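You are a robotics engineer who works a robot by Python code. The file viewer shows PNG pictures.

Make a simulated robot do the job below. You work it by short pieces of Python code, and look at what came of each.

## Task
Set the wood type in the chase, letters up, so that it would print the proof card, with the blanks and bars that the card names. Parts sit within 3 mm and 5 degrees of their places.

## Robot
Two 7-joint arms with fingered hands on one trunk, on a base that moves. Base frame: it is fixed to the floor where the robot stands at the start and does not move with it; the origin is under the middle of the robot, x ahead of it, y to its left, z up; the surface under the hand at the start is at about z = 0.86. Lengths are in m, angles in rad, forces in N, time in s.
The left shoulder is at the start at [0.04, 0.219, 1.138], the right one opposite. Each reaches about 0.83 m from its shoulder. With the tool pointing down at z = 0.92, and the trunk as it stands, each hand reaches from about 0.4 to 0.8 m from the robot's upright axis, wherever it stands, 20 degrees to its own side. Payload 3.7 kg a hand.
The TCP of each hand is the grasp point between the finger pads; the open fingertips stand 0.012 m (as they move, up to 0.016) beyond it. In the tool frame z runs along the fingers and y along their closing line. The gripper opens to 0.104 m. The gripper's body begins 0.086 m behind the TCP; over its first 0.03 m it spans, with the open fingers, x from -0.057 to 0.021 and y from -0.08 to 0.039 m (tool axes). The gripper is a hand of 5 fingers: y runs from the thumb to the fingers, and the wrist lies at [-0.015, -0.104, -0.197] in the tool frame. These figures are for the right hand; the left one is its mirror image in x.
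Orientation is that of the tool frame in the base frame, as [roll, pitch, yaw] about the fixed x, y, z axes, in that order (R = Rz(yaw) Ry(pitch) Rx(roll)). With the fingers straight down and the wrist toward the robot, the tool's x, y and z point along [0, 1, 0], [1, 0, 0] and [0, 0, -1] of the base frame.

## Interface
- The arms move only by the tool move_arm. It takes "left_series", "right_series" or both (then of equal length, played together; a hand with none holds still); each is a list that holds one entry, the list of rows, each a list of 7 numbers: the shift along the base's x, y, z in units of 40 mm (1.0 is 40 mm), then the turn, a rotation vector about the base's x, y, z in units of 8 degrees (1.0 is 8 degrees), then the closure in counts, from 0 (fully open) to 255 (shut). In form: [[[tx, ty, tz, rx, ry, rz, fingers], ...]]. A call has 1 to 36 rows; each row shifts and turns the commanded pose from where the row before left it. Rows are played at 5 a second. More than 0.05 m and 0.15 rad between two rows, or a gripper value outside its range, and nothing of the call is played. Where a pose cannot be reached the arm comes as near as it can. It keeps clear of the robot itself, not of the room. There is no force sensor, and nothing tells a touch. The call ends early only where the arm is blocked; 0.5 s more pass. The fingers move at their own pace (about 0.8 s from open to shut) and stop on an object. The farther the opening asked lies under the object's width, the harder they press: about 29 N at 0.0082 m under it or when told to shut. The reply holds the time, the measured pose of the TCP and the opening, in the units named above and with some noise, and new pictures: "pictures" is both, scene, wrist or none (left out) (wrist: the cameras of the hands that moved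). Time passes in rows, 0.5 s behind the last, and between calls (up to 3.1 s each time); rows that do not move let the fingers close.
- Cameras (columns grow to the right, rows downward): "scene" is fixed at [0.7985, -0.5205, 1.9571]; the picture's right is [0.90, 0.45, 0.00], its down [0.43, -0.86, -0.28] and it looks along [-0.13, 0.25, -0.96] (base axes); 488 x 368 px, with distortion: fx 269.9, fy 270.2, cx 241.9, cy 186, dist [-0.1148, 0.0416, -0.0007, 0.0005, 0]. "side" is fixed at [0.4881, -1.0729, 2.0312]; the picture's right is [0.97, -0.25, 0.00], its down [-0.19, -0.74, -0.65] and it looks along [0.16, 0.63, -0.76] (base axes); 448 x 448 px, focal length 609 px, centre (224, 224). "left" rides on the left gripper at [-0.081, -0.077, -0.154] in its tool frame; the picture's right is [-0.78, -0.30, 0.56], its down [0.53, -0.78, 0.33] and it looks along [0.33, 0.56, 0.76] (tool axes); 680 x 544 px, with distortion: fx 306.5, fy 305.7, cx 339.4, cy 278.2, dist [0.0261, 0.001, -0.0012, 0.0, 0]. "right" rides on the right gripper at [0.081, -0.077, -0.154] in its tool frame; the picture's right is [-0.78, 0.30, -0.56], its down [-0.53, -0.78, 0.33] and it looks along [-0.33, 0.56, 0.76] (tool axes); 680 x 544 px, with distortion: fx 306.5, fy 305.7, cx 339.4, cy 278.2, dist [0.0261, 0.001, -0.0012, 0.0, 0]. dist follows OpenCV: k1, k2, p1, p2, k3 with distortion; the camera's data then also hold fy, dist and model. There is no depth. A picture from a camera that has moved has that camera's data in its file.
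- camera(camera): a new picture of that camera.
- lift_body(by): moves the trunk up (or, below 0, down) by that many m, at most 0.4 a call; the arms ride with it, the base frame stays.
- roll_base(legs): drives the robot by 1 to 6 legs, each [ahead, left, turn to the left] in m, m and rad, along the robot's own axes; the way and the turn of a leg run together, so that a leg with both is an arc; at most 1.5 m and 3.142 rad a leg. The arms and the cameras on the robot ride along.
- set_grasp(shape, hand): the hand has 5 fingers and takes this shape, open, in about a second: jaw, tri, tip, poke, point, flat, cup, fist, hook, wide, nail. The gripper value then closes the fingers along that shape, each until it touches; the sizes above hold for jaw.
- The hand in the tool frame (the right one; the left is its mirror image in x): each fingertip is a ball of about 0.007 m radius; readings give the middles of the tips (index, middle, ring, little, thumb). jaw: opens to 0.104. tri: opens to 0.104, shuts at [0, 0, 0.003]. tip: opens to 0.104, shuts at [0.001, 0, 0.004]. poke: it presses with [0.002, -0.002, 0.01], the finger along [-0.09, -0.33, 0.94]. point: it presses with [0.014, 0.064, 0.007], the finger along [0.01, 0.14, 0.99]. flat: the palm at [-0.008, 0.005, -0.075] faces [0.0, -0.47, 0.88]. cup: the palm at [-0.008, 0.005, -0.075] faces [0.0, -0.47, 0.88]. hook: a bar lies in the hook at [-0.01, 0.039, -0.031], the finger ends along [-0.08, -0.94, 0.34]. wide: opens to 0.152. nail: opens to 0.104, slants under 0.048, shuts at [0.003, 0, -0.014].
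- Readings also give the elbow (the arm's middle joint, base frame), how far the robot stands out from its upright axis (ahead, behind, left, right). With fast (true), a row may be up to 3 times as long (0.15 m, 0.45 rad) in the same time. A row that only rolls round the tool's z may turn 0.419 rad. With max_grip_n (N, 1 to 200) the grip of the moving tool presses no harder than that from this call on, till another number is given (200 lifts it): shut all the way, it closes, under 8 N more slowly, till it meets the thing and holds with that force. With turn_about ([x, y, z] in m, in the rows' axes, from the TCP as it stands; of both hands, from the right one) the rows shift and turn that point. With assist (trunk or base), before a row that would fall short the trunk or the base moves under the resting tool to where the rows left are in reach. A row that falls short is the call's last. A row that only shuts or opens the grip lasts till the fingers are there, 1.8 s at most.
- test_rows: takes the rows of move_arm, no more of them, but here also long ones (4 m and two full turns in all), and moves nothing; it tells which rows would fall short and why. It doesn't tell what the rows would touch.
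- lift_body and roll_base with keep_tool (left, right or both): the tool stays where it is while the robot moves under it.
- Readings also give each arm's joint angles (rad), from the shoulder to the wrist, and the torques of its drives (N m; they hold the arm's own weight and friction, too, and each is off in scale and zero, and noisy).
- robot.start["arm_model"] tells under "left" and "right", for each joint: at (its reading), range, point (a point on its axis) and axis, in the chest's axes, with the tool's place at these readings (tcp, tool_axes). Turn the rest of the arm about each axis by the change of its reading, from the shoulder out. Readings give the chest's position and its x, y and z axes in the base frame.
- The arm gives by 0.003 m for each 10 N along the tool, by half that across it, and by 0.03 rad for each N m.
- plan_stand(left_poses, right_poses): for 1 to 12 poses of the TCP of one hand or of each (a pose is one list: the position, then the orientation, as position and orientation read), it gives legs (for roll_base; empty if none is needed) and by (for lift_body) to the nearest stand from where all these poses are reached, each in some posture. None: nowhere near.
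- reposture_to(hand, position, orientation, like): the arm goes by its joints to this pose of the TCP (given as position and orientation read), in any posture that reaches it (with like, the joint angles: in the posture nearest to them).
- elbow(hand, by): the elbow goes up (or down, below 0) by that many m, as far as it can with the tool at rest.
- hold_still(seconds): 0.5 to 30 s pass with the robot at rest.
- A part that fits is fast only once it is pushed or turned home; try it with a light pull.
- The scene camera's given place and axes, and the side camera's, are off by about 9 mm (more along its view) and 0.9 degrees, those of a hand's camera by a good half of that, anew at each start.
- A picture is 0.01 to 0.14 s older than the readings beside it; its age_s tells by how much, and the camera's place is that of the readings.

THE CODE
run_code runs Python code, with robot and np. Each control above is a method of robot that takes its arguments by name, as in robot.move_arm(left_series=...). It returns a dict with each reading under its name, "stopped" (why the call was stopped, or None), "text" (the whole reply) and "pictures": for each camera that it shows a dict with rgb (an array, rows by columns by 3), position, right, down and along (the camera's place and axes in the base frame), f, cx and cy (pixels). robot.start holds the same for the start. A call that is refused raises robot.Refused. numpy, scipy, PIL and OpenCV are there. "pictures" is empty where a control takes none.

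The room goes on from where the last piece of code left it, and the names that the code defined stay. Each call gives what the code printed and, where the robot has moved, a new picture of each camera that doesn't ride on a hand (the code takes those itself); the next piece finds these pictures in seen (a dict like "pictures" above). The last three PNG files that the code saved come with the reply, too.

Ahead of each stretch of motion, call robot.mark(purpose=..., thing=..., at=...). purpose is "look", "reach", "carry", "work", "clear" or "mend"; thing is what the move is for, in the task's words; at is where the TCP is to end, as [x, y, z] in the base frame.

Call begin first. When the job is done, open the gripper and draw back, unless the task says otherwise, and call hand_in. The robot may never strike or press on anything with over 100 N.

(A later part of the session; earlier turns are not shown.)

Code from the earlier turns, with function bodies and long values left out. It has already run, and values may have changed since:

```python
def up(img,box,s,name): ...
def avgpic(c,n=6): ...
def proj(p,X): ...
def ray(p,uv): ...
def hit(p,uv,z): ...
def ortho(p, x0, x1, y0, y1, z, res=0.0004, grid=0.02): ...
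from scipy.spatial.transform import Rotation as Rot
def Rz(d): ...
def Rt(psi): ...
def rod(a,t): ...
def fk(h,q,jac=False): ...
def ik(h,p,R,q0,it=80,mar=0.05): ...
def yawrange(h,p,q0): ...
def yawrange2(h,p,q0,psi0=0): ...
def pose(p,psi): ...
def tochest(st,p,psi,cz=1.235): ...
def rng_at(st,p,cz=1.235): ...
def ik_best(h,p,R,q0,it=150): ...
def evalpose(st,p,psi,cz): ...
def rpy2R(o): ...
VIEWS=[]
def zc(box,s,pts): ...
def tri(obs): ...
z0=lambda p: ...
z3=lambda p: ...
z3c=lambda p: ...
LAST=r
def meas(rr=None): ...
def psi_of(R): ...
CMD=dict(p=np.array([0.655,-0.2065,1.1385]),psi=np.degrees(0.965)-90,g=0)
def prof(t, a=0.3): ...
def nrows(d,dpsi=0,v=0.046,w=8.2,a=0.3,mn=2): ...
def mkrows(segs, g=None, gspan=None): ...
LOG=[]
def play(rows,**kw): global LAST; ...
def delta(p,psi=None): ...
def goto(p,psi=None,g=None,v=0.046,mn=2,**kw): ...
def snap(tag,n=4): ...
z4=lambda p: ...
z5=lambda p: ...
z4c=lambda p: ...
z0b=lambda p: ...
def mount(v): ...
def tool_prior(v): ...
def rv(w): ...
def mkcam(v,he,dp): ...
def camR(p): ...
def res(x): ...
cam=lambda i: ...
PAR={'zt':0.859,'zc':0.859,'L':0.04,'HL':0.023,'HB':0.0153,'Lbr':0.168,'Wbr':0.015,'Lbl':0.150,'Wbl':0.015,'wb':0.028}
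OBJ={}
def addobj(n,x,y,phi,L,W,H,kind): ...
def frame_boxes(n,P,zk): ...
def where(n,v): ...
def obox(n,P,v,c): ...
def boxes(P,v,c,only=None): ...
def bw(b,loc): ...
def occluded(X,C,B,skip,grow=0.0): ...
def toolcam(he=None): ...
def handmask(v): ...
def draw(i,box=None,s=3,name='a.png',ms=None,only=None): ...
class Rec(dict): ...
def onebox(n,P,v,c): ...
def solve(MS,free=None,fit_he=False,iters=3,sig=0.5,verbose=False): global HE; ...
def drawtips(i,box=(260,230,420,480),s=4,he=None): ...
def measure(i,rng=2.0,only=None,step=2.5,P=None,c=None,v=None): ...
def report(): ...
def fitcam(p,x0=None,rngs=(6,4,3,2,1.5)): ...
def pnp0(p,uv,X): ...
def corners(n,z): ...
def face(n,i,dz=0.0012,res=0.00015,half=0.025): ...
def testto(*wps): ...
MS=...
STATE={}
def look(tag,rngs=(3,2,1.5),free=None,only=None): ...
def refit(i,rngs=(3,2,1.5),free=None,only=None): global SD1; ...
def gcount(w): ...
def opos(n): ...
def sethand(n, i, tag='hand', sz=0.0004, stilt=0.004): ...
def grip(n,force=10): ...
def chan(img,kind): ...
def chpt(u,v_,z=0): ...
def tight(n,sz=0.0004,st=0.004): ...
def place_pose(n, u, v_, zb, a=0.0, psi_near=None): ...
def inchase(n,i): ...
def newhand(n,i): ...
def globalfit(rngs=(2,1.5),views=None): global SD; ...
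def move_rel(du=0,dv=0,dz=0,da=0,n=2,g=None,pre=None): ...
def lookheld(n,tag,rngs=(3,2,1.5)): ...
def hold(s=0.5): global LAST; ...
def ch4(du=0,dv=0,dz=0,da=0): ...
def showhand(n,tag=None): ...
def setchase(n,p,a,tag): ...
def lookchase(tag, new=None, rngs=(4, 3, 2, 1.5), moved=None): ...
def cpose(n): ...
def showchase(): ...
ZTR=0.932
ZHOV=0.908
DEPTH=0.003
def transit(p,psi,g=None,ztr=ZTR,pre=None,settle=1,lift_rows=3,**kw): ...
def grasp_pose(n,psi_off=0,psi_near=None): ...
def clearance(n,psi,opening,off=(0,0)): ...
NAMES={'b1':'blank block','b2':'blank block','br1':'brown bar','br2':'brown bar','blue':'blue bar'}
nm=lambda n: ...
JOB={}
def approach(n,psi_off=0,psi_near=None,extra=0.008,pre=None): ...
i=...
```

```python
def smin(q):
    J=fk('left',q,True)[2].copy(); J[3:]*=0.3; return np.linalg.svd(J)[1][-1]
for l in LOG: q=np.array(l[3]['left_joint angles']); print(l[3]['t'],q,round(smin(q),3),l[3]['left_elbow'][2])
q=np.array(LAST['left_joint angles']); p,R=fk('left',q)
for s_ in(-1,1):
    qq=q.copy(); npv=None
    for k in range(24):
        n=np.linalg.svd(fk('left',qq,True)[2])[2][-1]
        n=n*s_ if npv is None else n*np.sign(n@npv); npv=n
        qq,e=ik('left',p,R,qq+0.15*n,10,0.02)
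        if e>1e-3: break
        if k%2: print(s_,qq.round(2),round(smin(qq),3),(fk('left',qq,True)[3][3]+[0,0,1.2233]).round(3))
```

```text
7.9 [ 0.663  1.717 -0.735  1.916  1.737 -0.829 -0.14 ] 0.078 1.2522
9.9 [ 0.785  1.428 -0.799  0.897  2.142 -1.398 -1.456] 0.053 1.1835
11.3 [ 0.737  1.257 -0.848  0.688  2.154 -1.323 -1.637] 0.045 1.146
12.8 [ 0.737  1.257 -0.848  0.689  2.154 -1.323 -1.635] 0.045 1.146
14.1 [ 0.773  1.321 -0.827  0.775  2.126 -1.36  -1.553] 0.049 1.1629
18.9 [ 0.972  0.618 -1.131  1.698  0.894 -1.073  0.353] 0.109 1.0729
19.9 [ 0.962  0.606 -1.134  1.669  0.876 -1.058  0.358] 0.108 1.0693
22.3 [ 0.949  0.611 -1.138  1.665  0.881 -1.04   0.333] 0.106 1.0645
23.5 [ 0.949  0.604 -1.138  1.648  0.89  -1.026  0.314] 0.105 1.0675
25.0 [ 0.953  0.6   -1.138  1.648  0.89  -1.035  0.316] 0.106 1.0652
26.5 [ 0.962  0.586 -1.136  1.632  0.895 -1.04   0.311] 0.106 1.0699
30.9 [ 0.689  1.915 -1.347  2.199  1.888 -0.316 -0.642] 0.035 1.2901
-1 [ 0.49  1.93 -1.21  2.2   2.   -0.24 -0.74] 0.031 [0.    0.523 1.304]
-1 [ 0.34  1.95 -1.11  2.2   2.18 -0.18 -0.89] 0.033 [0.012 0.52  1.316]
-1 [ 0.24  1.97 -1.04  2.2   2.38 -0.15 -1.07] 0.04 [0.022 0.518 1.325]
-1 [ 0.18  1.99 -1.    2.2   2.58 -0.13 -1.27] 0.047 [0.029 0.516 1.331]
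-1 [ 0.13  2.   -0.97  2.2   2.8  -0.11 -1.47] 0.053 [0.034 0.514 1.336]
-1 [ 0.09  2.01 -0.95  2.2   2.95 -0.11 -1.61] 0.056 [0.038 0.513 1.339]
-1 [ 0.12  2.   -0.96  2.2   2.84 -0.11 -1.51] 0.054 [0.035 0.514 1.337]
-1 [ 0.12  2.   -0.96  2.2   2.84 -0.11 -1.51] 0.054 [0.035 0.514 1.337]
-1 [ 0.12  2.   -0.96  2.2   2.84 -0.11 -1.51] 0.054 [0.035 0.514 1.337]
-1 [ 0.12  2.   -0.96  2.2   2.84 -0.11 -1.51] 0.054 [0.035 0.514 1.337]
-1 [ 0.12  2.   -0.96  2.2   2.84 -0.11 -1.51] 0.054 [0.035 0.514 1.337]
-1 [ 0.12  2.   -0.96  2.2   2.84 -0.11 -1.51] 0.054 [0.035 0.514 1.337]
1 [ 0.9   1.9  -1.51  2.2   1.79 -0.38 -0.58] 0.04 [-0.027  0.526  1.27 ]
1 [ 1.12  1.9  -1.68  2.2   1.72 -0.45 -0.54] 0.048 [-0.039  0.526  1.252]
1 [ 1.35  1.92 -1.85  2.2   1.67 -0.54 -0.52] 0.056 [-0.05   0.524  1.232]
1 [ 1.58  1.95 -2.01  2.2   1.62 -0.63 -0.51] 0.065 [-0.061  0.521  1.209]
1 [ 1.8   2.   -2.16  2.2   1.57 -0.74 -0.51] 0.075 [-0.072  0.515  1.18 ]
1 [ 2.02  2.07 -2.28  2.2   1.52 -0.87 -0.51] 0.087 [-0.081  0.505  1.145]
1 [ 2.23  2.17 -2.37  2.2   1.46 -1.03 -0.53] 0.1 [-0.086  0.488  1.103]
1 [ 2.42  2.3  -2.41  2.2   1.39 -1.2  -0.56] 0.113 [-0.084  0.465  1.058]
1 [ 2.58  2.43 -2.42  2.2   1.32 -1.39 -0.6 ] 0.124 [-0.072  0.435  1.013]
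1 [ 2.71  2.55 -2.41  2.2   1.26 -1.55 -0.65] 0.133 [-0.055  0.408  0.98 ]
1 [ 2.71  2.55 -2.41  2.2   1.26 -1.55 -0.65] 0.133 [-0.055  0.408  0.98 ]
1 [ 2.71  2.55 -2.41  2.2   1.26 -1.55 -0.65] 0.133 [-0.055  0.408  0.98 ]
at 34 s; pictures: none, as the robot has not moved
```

```python
robot.mark(purpose='reach',thing='blank block',at=list(map(float,grasp_pose('b2')[0])))
LAST=robot.elbow(hand='left',by=-0.11); print(LAST['stopped'],LAST['left_joint angles'],LAST['left_elbow'],LAST['t'])
i=look('elbow'); hold(0.5); i=look('elbow2')
```

```text
None [1.827, 2.002, -2.169, 2.197, 1.567, -0.75, -0.504] [0.384, 0.3212, 1.1788] 36.3
view 24 elbow tool-cmd mm [-2.5 -0.4  6. ] rot [ 0.01  0.09 -0.06] dp [-0.3 -0.5  0.1 -0.6 -0.3  0.6]
t 36.8 err [-1.1  0.6  6.1] chest [0.1528, -0.1399, 1.2234]
view 25 elbow2 tool-cmd mm [-2.5 -0.2  5.6] rot [ 0.04  0.12 -0.06] dp [-0.3 -0.4  0.1 -0.5 -0.3  0.6]
at 37 s; pictures: scene, side
```

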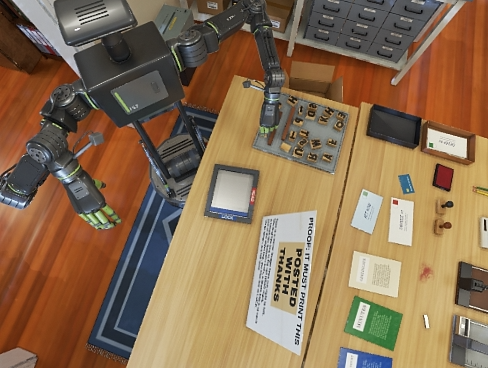

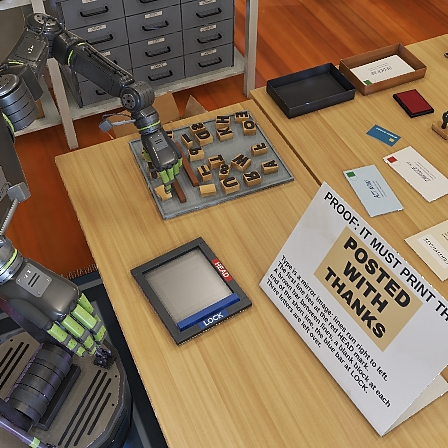

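```python
def refine_tray(i,names):
    # refine these parts (and this view) with all earlier pictures of them
    global SD1
    vs=[j for j in MS if j!=i and any(n in MS[j] and where(n,VIEWS[j])=='tray' for n in names) and not VIEWS[j].get('bad')]
    sub={j:MS[j] for j in vs+[i]}
    solve(sub,free=lambda k:any(k.startswith(n+'.') for n in names),iters=2)
    return refit(i,(1.5,))
for j in range(17,24): VIEWS[j]['bad']=True
def descend(i,off=(0,0)):
    n=JOB['n']; E=VIEWS[i]['err']; p,psi=grasp_pose(n,JOB['psi_off'],JOB['psi']); p[:2]+=off
    d=delta(p-E[:3],psi-E[3]); play(mkrows([(d*[1,1,0,1],0,3),(d*[0,0,1,0],0,5)]))
    i=look('at '+n); c=cam(i); e=c['tp']-p; print('off target mm (fwd,left,up)',(Rz(psi).T@e*1000).round(1)); return i,Rz(psi).T@e
def grip(n,force=10):
    play([[0,0,0,0,0,0,255.]],max_grip_n=force); print(LAST['left_fingertips'][0],LAST['left_fingertips'][4])
    STATE[n]=None; i=look('grip '+n); sethand(n,i,tag='hand%d'%i,sz=0.0004,stilt=0.004); VIEWS[i]['state']=dict(STATE); showhand(n)
    refit(i,(5,3,2,1.5),free=lambda k:k.startswith(n+'@hand')); showhand(n); return i
refine_tray(i,['b2']); print(opos('b2'))
i,e=descend(i)
if abs(e[2])<0.0012 and np.abs(e[:2]).max()<0.003: i=grip('b2')
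draw(i,(260,250,460,450),5,'a.png',MS[i])
```

```text
view 25 elbow2 tool-cmd mm [-2.5 -0.2  5.6] rot [ 0.04  0.12 -0.06] dp [-0.3 -0.4  0.1 -0.5 -0.3  0.6]
(array([0.60833367, 0.01522374]), np.float64(-69.36678174924369))
t 39.0 cmd [0.611  0.0148 0.878 ] -69.3 err mm [-0.2  0.2 -0.1] rot [ 0.05  0.14 -0.29] w 0.0458 
view 26 at b2 tool-cmd mm [-2.1 -0.6  0.5] rot [-0.09  0.1  -0.32] dp [-1.  -0.4  0.3 -1.5 -1.   0.7]
off target mm (fwd,left,up) [ 0.6  0.2 -5.1]
at 39 s; pictures: scene, side, a.png
```

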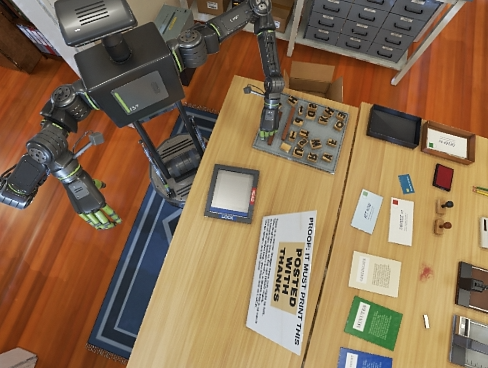

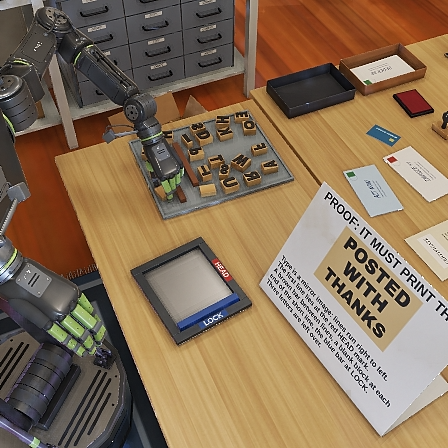

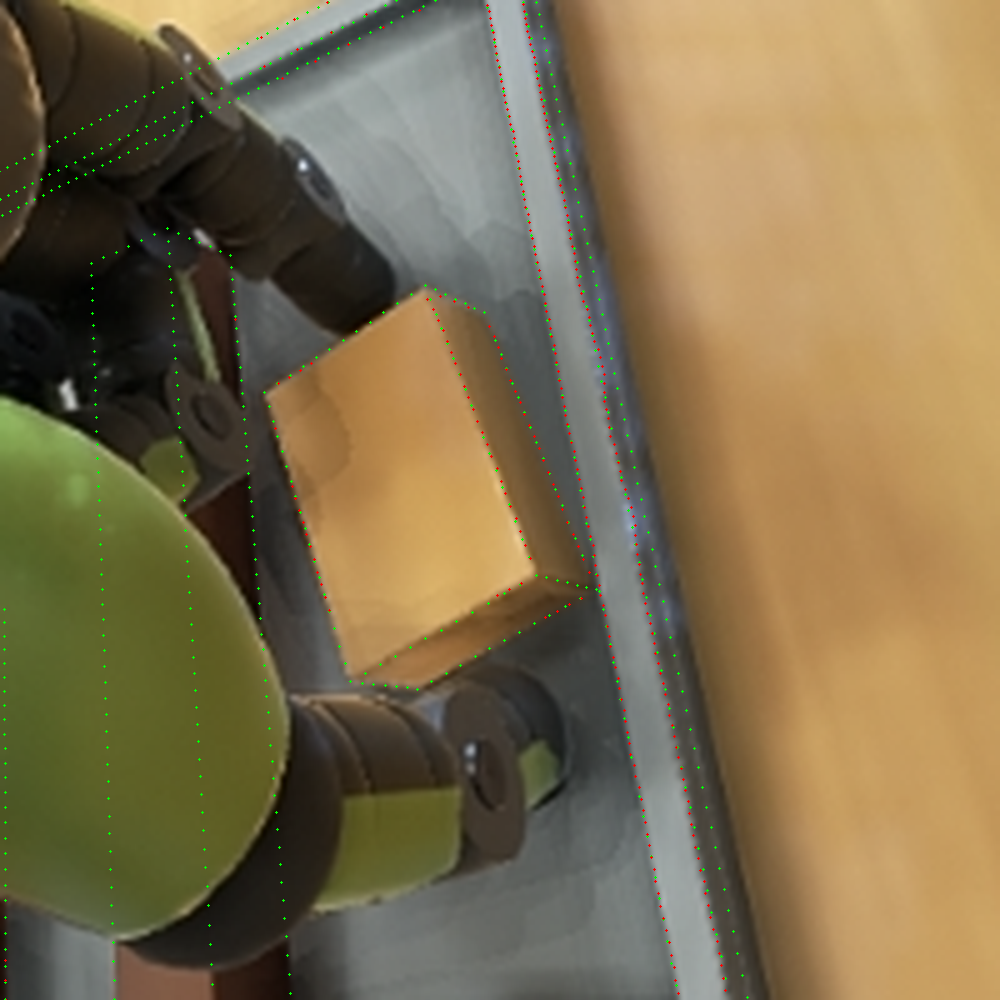

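```python
print(LAST['left_joint angles'],LAST['left_joint torques'],LAST['left_fingertips'])
def grip(n,force=10,pre=None):
    rows=mkrows([(pre,0,2)]) if pre is not None else []
    play(rows+[[0,0,0,0,0,0,255.]],max_grip_n=force); print(LAST['left_fingertips'][0],LAST['left_fingertips'][4])
    STATE[n]=None; i=look('grip '+n); sethand(n,i,tag='hand%d'%i,sz=0.0004,stilt=0.004); VIEWS[i]['state']=dict(STATE); showhand(n)
    refit(i,(5,3,2,1.5),free=lambda k:k.startswith(n+'@hand')); showhand(n); return i
i=grip('b2',pre=np.array([0,0,0.0035,0]))
draw(i,(260,250,460,450),5,'a.png',MS[i])
```

```text
[1.703, 1.911, -2.218, 2.135, 1.573, -0.565, -0.531] [0.61, -1.14, 3.83, 1.62, -0.02, 0.32, -0.07] [[0.0, 0.03, 0.004], [0.0086, -0.0047, -0.0471], [0.025, -0.0076, -0.055], [0.0353, -0.0076, -0.0621], [0.0006, -0.0321, 0.0028]]
t 41.0 cmd [0.611  0.0148 0.8815] -69.3 err mm [-1.3  0.8  0. ] rot [ 0.05  0.14 -0.18] w 0.0363 
[-0.0003, 0.0248, 0.0037] [0.0005, -0.025, 0.0031]
view 27 grip b2 tool-cmd mm [-1.9 -0.2  0.5] rot [ 0.01  0.14 -0.19] dp [-0.2 -0.6  0.3 -1.2 -0.9 -0.3]
b2@hand27 xyz mm -0.9 -0.5 -1.4 a,rx,ry deg 0.13 0.13 -0.06
view 27 grip b2 tool-cmd mm [-1.9 -0.3  0.5] rot [ 0.01  0.14 -0.18] dp [-0.2 -0.6  0.3 -1.1 -0.9 -0.2]
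b2@hand27 xyz mm 0.1 -0.2 -1.3 a,rx,ry deg 1.23 0.17 -0.06
at 41 s; pictures: scene, side, a.png
```

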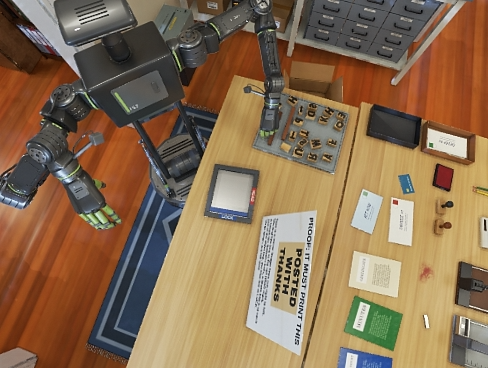

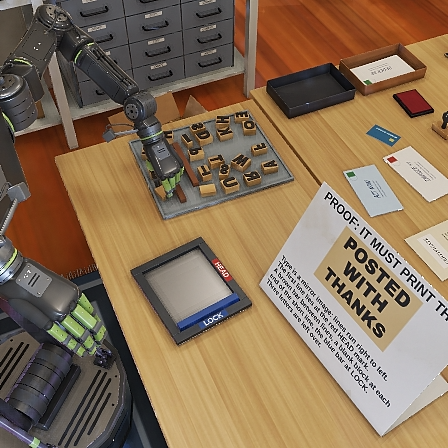

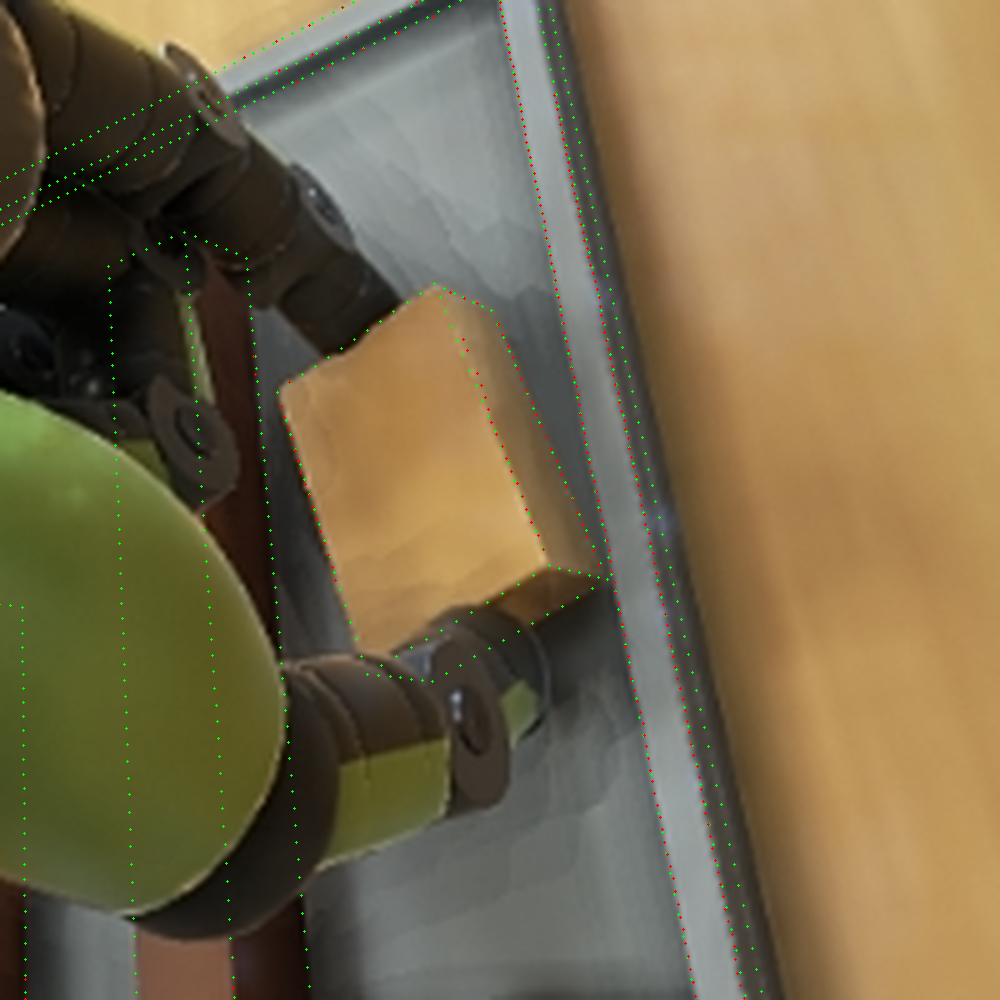

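```python
E0=np.array([-0.0013,0,0,0])
def carry(n,u,v_,zb=0.026,a=0.0,psi_near=17):
    p,psi=place_pose(n,u,v_,zb,a,psi_near); pf,_=place_pose(n,u,v_,0.0,a,psi_near)
    robot.mark(purpose='carry',thing=nm(n),at=list(map(float,pf)))
    transit(p-E0[:3],psi); print(LAST['left_joint angles'],round(smin(np.array(LAST['left_joint angles'])),3),LAST['left_elbow'])
    return lookheld(n,'hover '+n,(4,3,2,1.5))
i,p,a=carry('b2',-0.016,0.077,zb=0.02); draw(i,(250,100,680,544),3,'a.png',MS[i])
```

```text
t 44.3 cmd [ 0.5772 -0.2219  0.9003] 16.6 err mm [ 19.3 129.3  29.3] rot [ 3.000e-02  2.700e-01 -4.708e+01] w 0.0362 
[1.733, 1.503, -2.21, 2.506, 0.524, -1.08, 1.388] 0.079 [0.5205, 0.2528, 1.2132]
view 28 hover b2 tool-cmd mm [ 19.1 129.8  29.9] rot [ 1.000e-02  3.700e-01 -4.712e+01] dp [ 0.   0.4  0.1 -0.2 -0.2  0.2]
b2@hand28 xyz mm 0.1 -0.5 -1.4 a,rx,ry deg 1.16 0.14 -0.06
b2 in chase u,v,z mm [ 42.6 194.2  49.8] yaw -47.19 tilt u,v [ 0.1 -0.3]
at 44 s; pictures: scene, side, a.png
```

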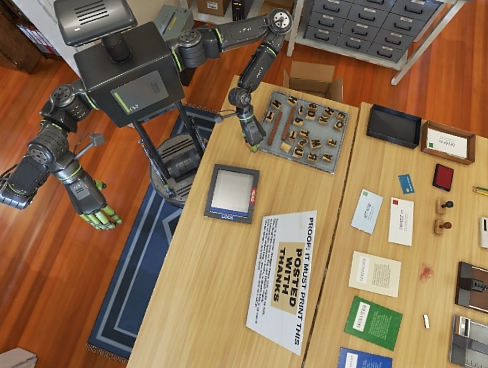

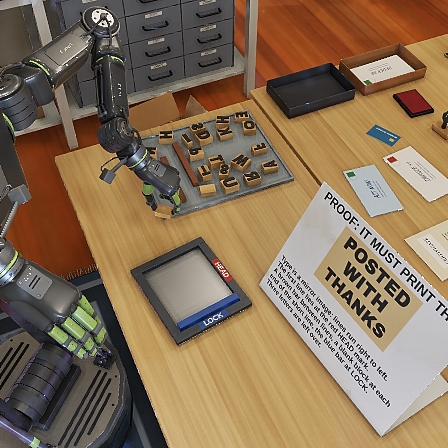

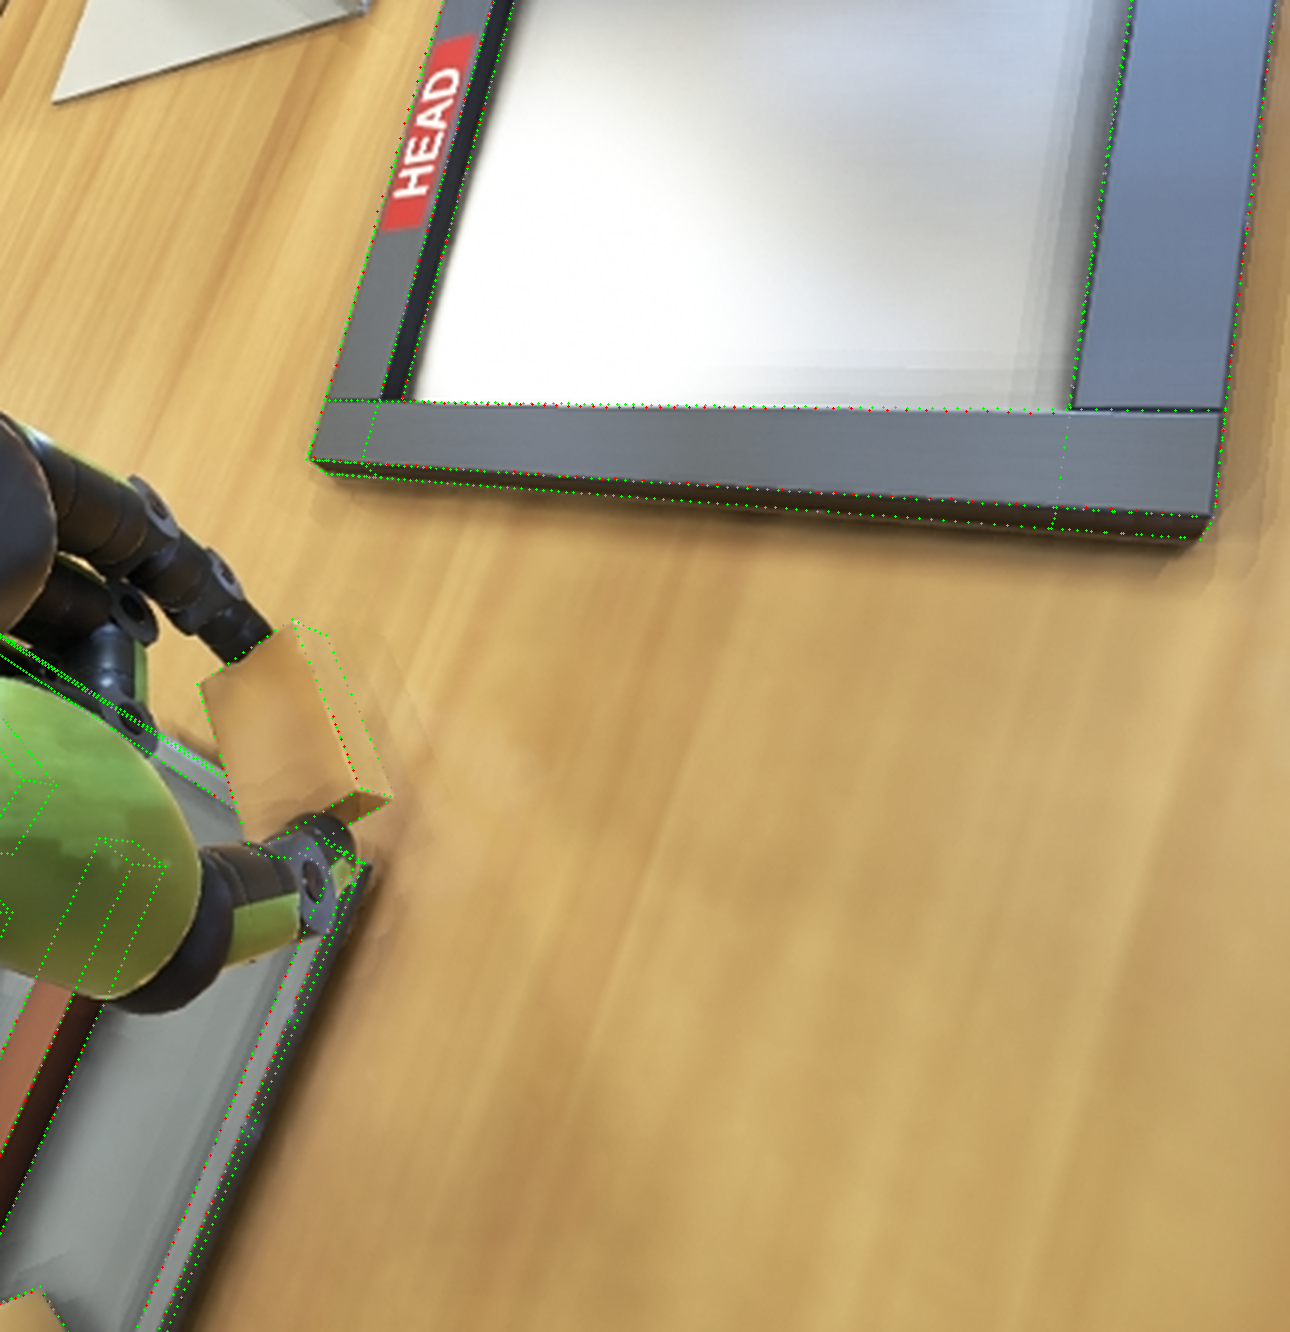

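```python
print(LAST['text']); print(LAST.keys())
```

```text
t: 44.3
left_position: [0.5965, -0.0926, 0.9296]
left_orientation: [-3.137, 0.0, 1.038]
left_gripper_width: 0.0362
left_shape: tip
left_fingertips: [[-0.0003, 0.0248, 0.0037], [0.0094, -0.0035, -0.058], [0.0255, -0.0051, -0.065], [0.0372, -0.0064, -0.0695], [0.0005, -0.025, 0.0031]]
left_joint angles: [1.733, 1.503, -2.21, 2.506, 0.524, -1.08, 1.388]
left_joint torques: [4.02, -0.98, 3.95, 2.24, -0.72, 0.08, -0.1]
left_elbow: [0.5205, 0.2528, 1.2132]
left hand out of reach, approached as far as the arm can: row 10 (row 10: joint 4 at its end (1 is at the shoulder); short by 0.022 m and 0.14 rad)
right_position: [0.3816, -0.5537, 1.2262]
right_orientation: [-3.137, 0.002, 0.966]
right_gripper_width: 0.1037
right_shape: jaw
right_fingertips: [[0.0057, 0.0587, 0.0033], [-0.011, 0.0588, 0.0041], [-0.0288, 0.0588, 0.0008], [-0.0434, 0.0566, -0.0188], [0.0005, -0.0597, 0.0024]]
right_joint angles: [1.593, 0.845, -0.82, 2.084, -1.815, 1.977, -2.107]
right_joint torques: [12.41, -0.51, 5.19, -1.81, -0.61, -0.48, -0.03]
right_elbow: [0.1118, -0.6555, 1.2365]
left joints allow a turn about the tool's z of: [4.189, 0.0]
trunk travel left (down, up): [-0.455, 0.016]
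robot x, y, heading: [0.153, -0.1389, -0.606]
stands out: [0.5, 0.302, 0.602, 0.523]
chest position: [0.1529, -0.1421, 1.224]
chest axes: [[0.8221, -0.5694, -0.0015], [0.5694, 0.8221, -0.0005], [0.0015, -0.0004, 1.0]]
dict_keys(['stopped', 'text', 't', 'left_position', 'left_orientation', 'left_gripper_width', 'left_shape', 'left_fingertips', 'left_joint angles', 'left_joint torques', 'left_elbow', 'left hand out of reach, approached as far as the arm can', 'right_position', 'right_orientation', 'right_gripper_width', 'right_shape', 'right_fingertips', 'right_joint angles', 'right_joint torques', 'right_elbow', "left joints allow a turn about the tool's z of", 'trunk travel left (down, up)', 'robot x, y, heading', 'stands out', 'chest position', 'chest axes', 'pictures'])
at 44 s; pictures: none, as the robot has not moved
```

```python
print(robot.test_rows(left_series=[[[0,0,0,0,0,0,255]]])['text'])
p,R=meas(); print(p+np.array(LAST['left_fingertips'])@R.T)
SH=np.array([0.309,0.016,1.219])
def wristpos(p,psi): return p+Rt(psi)@[0.015,-0.104,-0.197]
def pathcheck(rows,p=None,psi=None):
    p=CMD['p'].copy() if p is None else p.copy(); psi=CMD['psi'] if psi is None else psi; out=[]
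    for r_ in rows:
        p=p+np.array(r_[:3])*0.04; psi+=r_[5]*8; out.append(np.linalg.norm(wristpos(p,psi)-SH))
    return np.array(out)
print(np.linalg.norm(wristpos(p,psi_of(R))-SH))
for l in LOG[:3]+LOG[-4:-1]: print(round(np.linalg.norm(wristpos(l[0],l[1])-SH),3),l[3]['left_joint angles'][3])
```

```text
every row is in reach
left fingertips at the last pose, as now bent (base frame): [[0.618, -0.105, 0.926], [0.598, -0.083, 0.988], [0.605, -0.068, 0.995], [0.61, -0.058, 1.0], [0.574, -0.08, 0.927]]
[[ 0.61769523 -0.10544667  0.92578614]
 [ 0.59848929 -0.08286045  0.98761546]
 [ 0.60531667 -0.0681957   0.99462274]
 [ 0.61015763 -0.05746761  0.99912866]
 [ 0.57520718 -0.07946361  0.92661485]]
0.2293874588510656
0.388 1.916
0.568 0.897
0.59 0.688
0.316 2.199
0.33 2.135
0.329 2.138
at 44 s; pictures: scene, side
```

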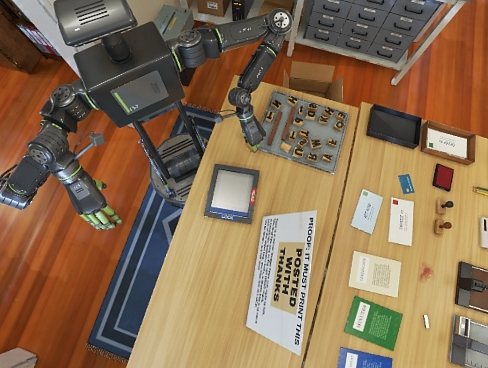

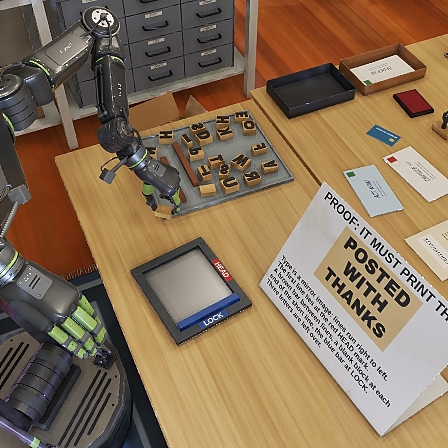

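```python
CMD['p']=cam(28)['tp'].copy(); CMD['psi']=psi_of(cam(28)['tR']); VIEWS[28]['cmd']=(CMD['p'].copy(),CMD['psi']); E0=np.zeros(4)
def play(rows,**kw):
    global LAST
    A=np.array(rows)
    assert np.linalg.norm(A[:,:3],axis=1).max()*0.04<0.0499 and np.radians(np.linalg.norm(A[:,3:6],axis=1).max()*8)<0.1499,A
    for i in range(0,len(rows),36):
        rr=robot.move_arm(left_series=[rows[i:i+36]],**kw); LAST=rr
        B=A[i:i+36]; CMD['p']=CMD['p']+B[:,:3].sum(0)*0.04; CMD['psi']+=B[:,5].sum()*8; CMD['g']=B[-1,6]
        p,R=meas(); e=Rot.from_matrix(R@Rt(CMD['psi']).T).as_rotvec(degrees=True)
        LOG.append((CMD['p'].copy(),CMD['psi'],CMD['g'],rr))
        print('t',rr['t'],'cmd',CMD['p'].round(4),round(CMD['psi'],1),'err mm',((p-CMD['p'])*1000).round(1),'rot',e.round(2),'w',rr['left_gripper_width'])
        odd=[k for k in rr if any(w in k for w in('reach','block','short','slip','bump'))]
        if rr['stopped'] or odd or np.linalg.norm(p-CMD['p'])>0.012: print(rr['text']); raise RuntimeError('stopped')
    return rr
def transit(p,psi,g=None,ztr=ZTR,pre=None,settle=0,lift_rows=3,dry=False,**kw):
    d0=delta(p,psi); upz=max(ztr-CMD['p'][2],0.0); d=d0-(pre if pre is not None else 0)
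    n=nrows(d[:2],d[3],v=0.046,w=8.4,a=0.3,mn=4); lim=min(0.26,np.linalg.norm(wristpos(CMD['p'],CMD['psi'])-SH)-0.001,np.linalg.norm(wristpos(np.r_[p[:2],max(ztr,p[2])],psi)-SH)-0.001)
    b=0.0
    while True:
        segs=[]; s0=0
        if pre is not None: segs.append((pre,0,1))
        if upz>0.004: segs.append((np.array([0,0,upz,0]),0,lift_rows+1)); s0=lift_rows-1
        else: upz=0
        segs.append((d*[1,1,0,1],s0,n)); dn=d[2]-upz
        segs.append((np.array([0,0,dn,0]),s0+n-3,4))
        N=max(s+m for _,s,m in segs); rows=np.array(mkrows(segs,g,(s0+1,min(N,s0+5))))
        rows[:,0]+=np.diff(b*np.sin(np.pi*prof((np.arange(N+1)-s0)/n)))/0.04
        if pathcheck(rows).min()<lim and b<0.15: b+=0.005; continue
        if np.linalg.norm(rows[:,:3],axis=1).max()*0.04>0.049: n+=1; continue
        break
    rows=rows.tolist(); rows+=[[0.,0,0,0,0,0,rows[-1][6]]]*settle
    print('rows',len(rows),'bulge',round(b,3),'wrist dist',pathcheck(rows).min().round(3),pathcheck(rows).max().round(3))
    t=robot.test_rows(left_series=[rows[:36]])
    if 'every row is in reach' not in t['text']: print(t['text']); raise RuntimeError('reach')
    if dry: return rows
    return play(rows,**kw)
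p,psi=place_pose('b2',-0.016,0.077,0.02,0,17)
robot.mark(purpose='carry',thing='blank block',at=list(map(float,p-[0,0,0.02])))
d=delta(p,psi); n=9
rows=np.array(mkrows([(d*[1,1,0,1],0,n),(d*[0,0,1,0],n-4,5)])); rows[:,0]+=np.diff(0.025*np.sin(np.pi*prof(np.arange(n+2)/n)))/0.04
print(pathcheck(rows).round(3),robot.test_rows(left_series=[rows.tolist()])['text'])
play(rows.tolist()); print(LAST['left_joint angles'],round(smin(np.array(LAST['left_joint angles'])),3),LAST['left_elbow'])
i,p,a=lookheld('b2','hover b2',(4,3,2,1.5)); draw(i,(250,100,680,544),3,'a.png',MS[i])
```

```text
[0.23  0.234 0.245 0.258 0.271 0.286 0.305 0.319 0.324 0.325] every row is in reach
left fingertips at the last pose, as now bent (base frame): [[0.599, -0.215, 0.896], [0.57, -0.214, 0.958], [0.564, -0.2, 0.965], [0.559, -0.188, 0.97], [0.552, -0.229, 0.897]]
t 47.3 cmd [ 0.5758 -0.2216  0.9004] 16.6 err mm [-0.   0.5 -1.6] rot [0.07 0.18 0.23] w 0.0361
[1.445, 0.611, -1.902, 2.159, 0.876, -1.824, 2.512] 0.148 [0.6245, -0.0003, 1.1816]
view 29 hover b2 tool-cmd mm [ 0.7  0.9 -0.5] rot [-0.04  0.28  0.16] dp [ 0.4 -0.2  0.8 -1.1  1.1 -0.1]
b2@hand29 xyz mm -0.3 -0.1 -1.4 a,rx,ry deg -0.04 0.16 -0.06
b2 in chase u,v,z mm [-15.5  78.2  19.5] yaw -1.04 tilt u,v [ 0.2 -0.2]
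at 47 s; pictures: scene, side, a.png
```

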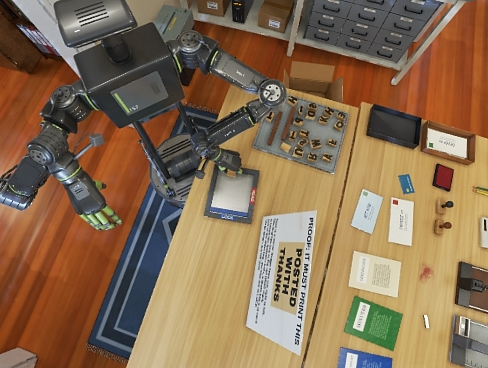

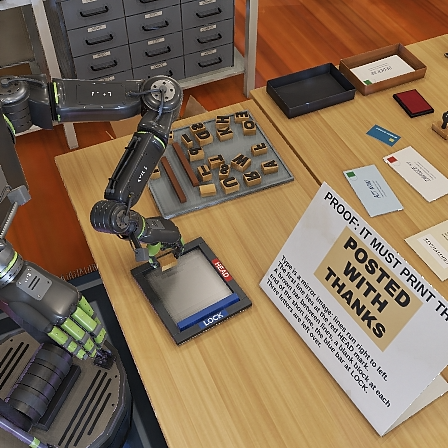

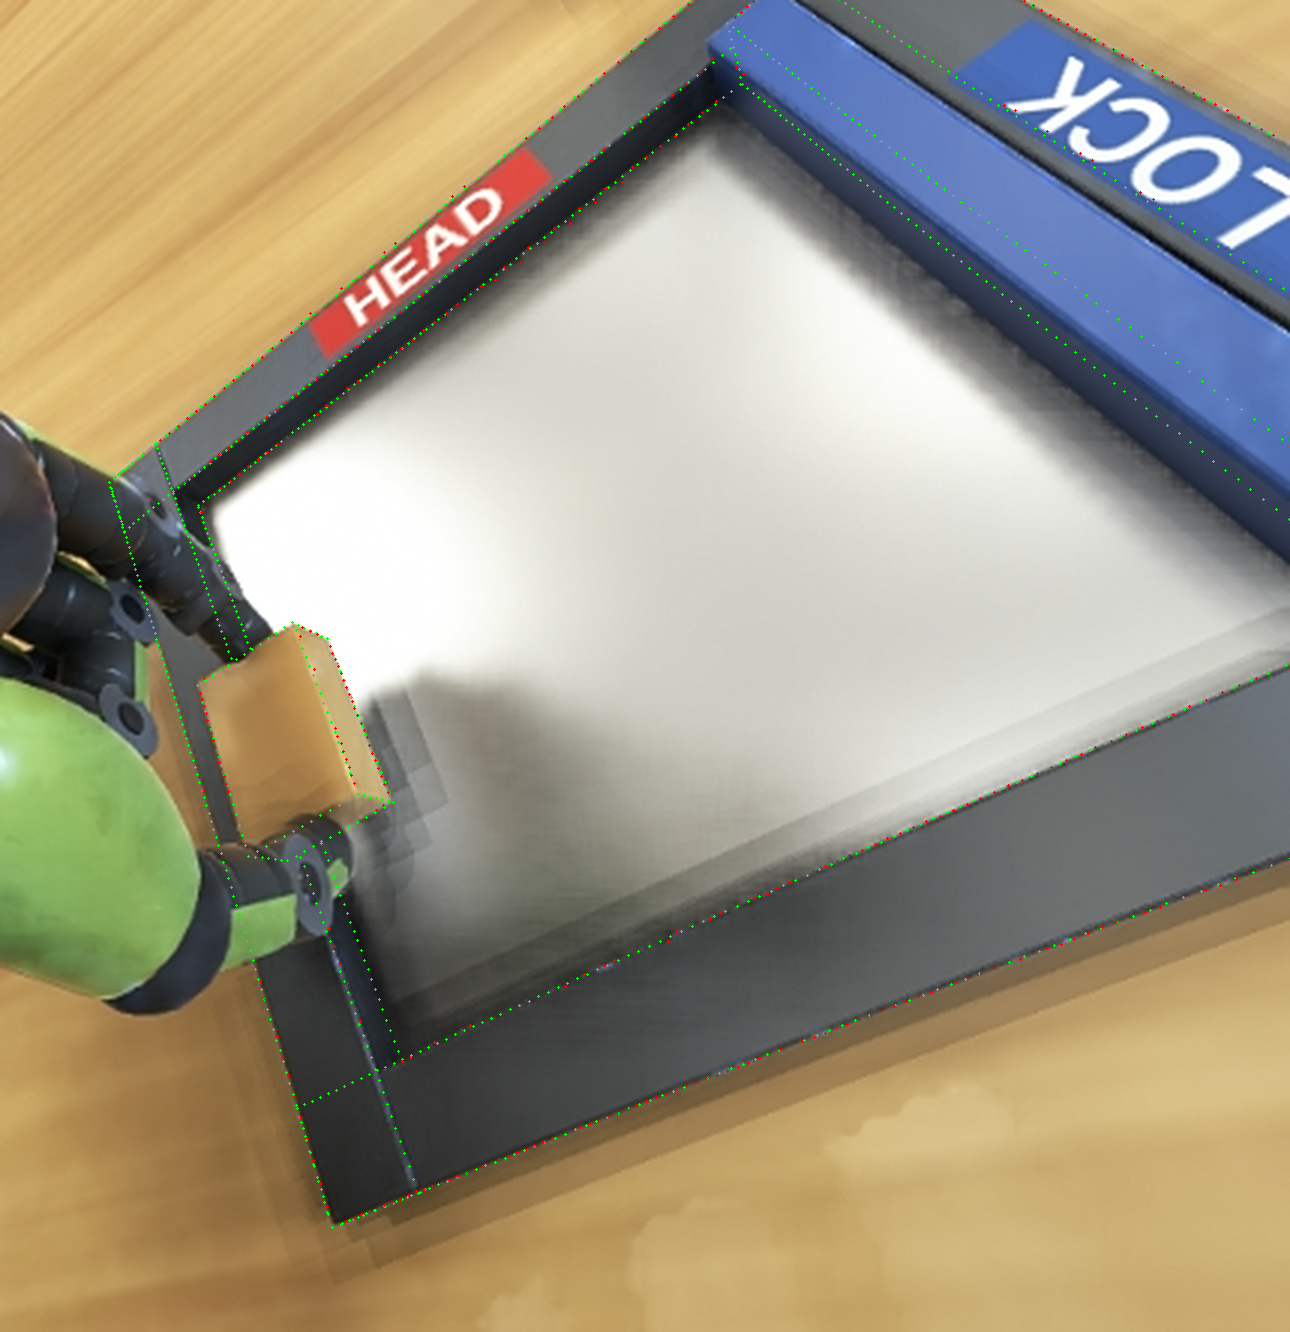

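```python
draw(29,(460,60,680,320),5,'a.png',only=['blue','chr','chh'])
draw(25,(260,0,460,200),6,'b.png',only=['blue','chr','chh','chf'])
def tochase(X): return ((np.atleast_2d(X)-chpt(0,0,0))@rod(np.array([0,0,1.]),PAR['ch.a'])*1000).round(1)
z29=lambda p: zc((250,100),3,p)
for h in(0.015,0.019): print(h,tochase(hit(cam(29),z29([(710,40),(1290,490),(800,3),(1290,330)]),PAR['zc']+h)))
print(tochase(hit(cam(29),z29([(735,108),(1290,563)]),PAR['zc'])))
sd=robot.camera(camera='side')['pictures']['side']; up(sd['rgb'],(120,220,270,360),7,'c.png')
```

```text
0.015 [[ 79.5 -76.6  15. ]
 [-57.7 -76.1  15. ]
 [ 71.3 -91.9  15. ]
 [-38.5 -91.8  15. ]]
0.019 [[ 75.6 -75.   19. ]
 [-58.5 -74.6  19. ]
 [ 67.6 -90.   19. ]
 [-39.7 -89.9  19. ]]
[[ 71.9 -74.8   0. ]
 [-63.8 -74.4   0. ]]
at 47 s; pictures: a.png, b.png, c.png
```

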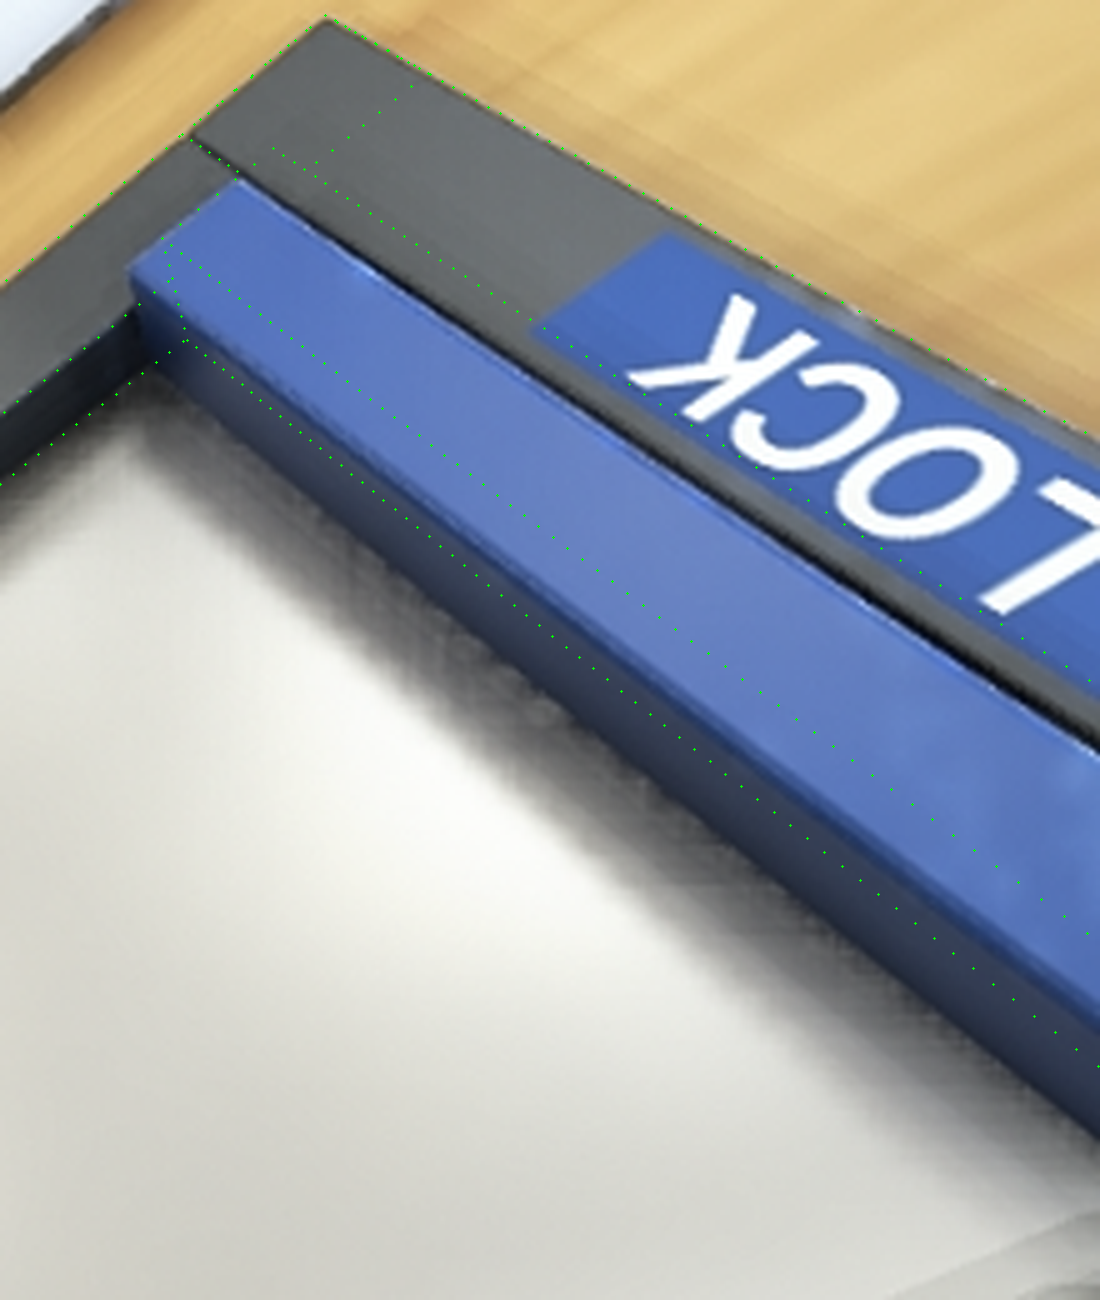

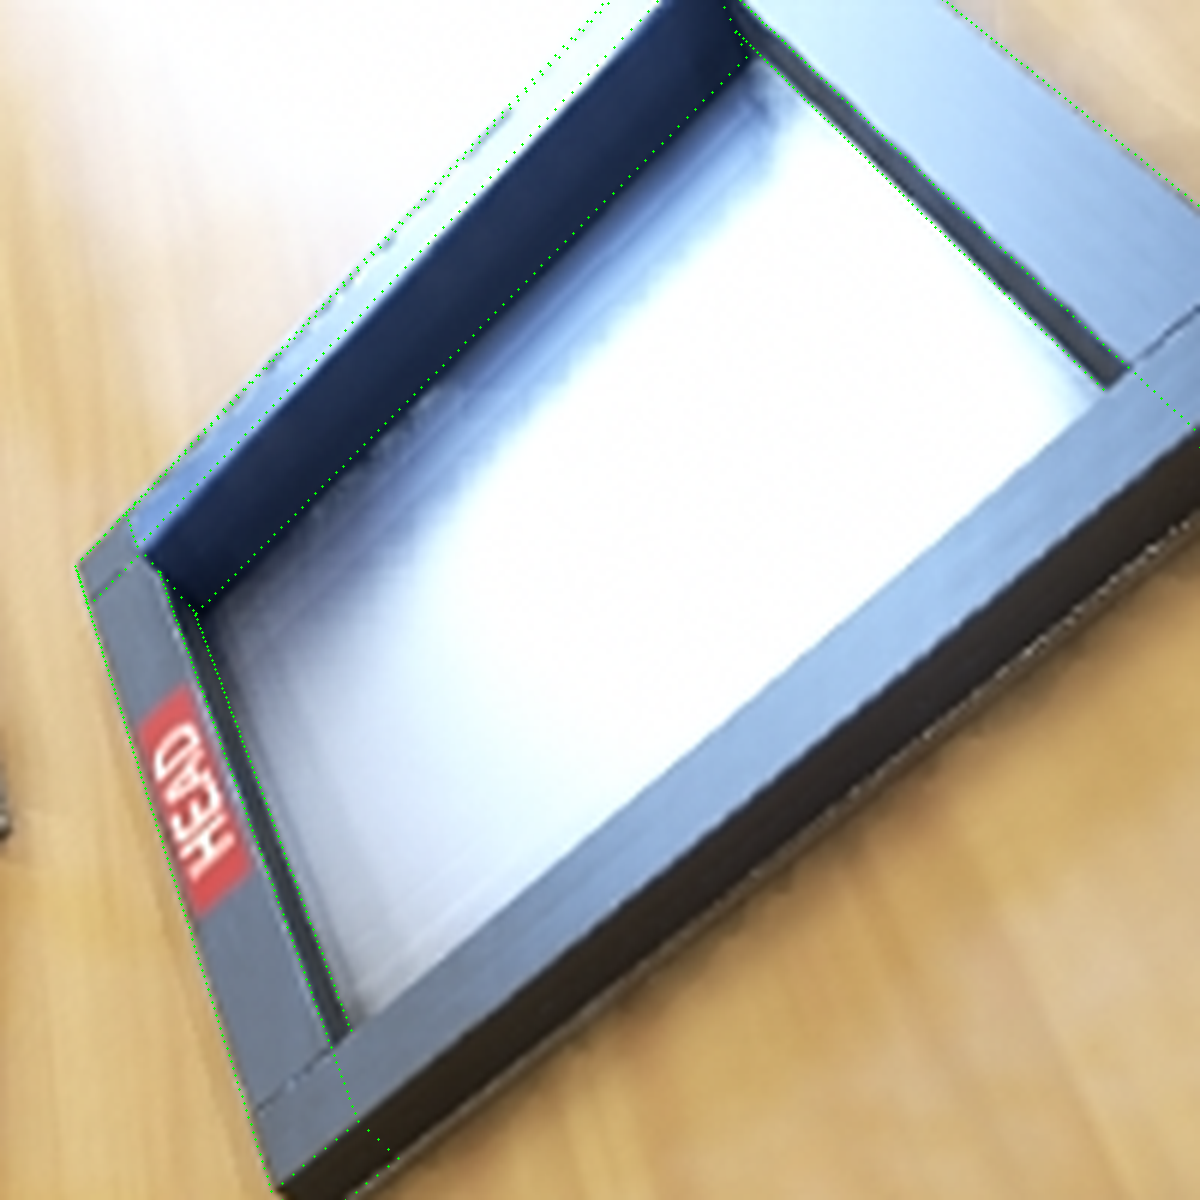

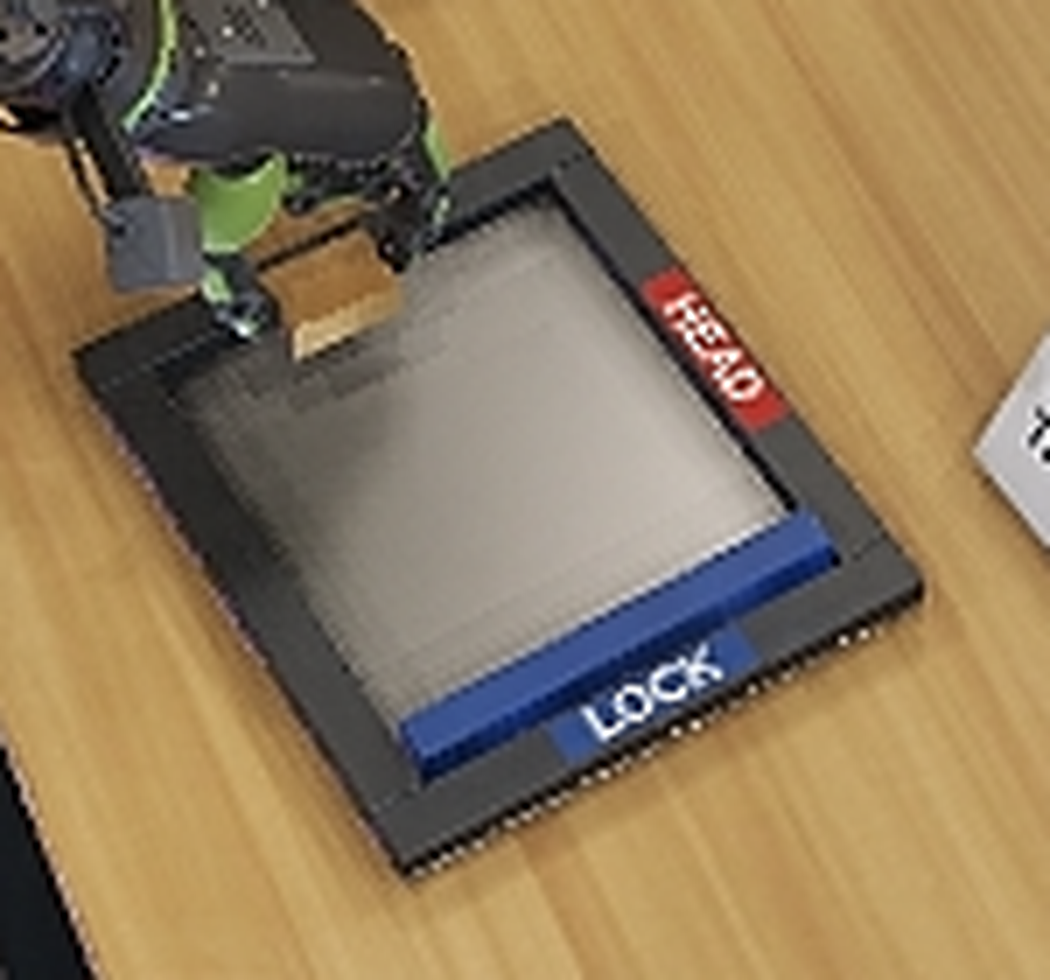

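```python
setchase('blue',(0.0,-0.0824),-90,'c17')
for j in range(17,30): VIEWS[j]['state']['blue']='c17'
refit(29,(3,2,1.5),free=lambda k:k.startswith('blue@c17') or k.startswith('b2@hand29')); showchase(); p,a=inchase('b2',29)
WL=0.09365
def lower_slide(p,a,u,v_in,v_end,zs,zend,a_t=0.0,u_end=None):
    # correct to (u,v_in), go down to zs, slide to v_end, go down to zend
    segs=[(ch4(u-p[0],v_in-p[1],0,a_t-a),0,2),(ch4(dz=zs-p[2]),0,5)]
    ns=max(2,int(np.ceil(abs(v_end-v_in)/0.004))+1)
    segs.append((ch4((u_end-u) if u_end is not None else 0,v_end-v_in),4,ns))
    if abs(zend-zs)>1e-5: segs.append((ch4(dz=zend-zs),4+ns-1,2))
    play(mkrows(segs))
lower_slide(p,a,-0.016,0.0775,WL-0.0139-0.0002,0.002,0.0)
i,p,a=lookheld('b2','down b2'); draw(i,(260,250,460,450),5,'a.png',MS[i])
```

```text
view 29 hover b2 tool-cmd mm [ 0.7  1.1 -0.5] rot [-0.05  0.27  0.15] dp [ 0.4 -0.1  0.8 -1.3  0.9 -0.3]
  blue u 0.7 v -82.1 a -89.7  sd 0.30 0.10 0.1
b2 in chase u,v,z mm [-15.5  78.3  19.5] yaw -1.05 tilt u,v [ 0.2 -0.2]
t 49.0 cmd [ 0.5749 -0.2206  0.8809] 17.7 err mm [ 0.7 -0.2 -1. ] rot [0.07 0.36 0.04] w 0.0362
view 30 down b2 tool-cmd mm [1.  0.3 0.3] rot [0.05 0.38 0.01] dp [ 0.7  0.   0.4 -0.5  0.9 -0.1]
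b2@hand30 xyz mm -0.5 -0.5 -1.3 a,rx,ry deg 0.47 0.18 -0.06
b2 in chase u,v,z mm [-16.1  78.3   0.9] yaw 0.37 tilt u,v [ 0.3 -0.3]
at 49 s; pictures: scene, side, a.png
```

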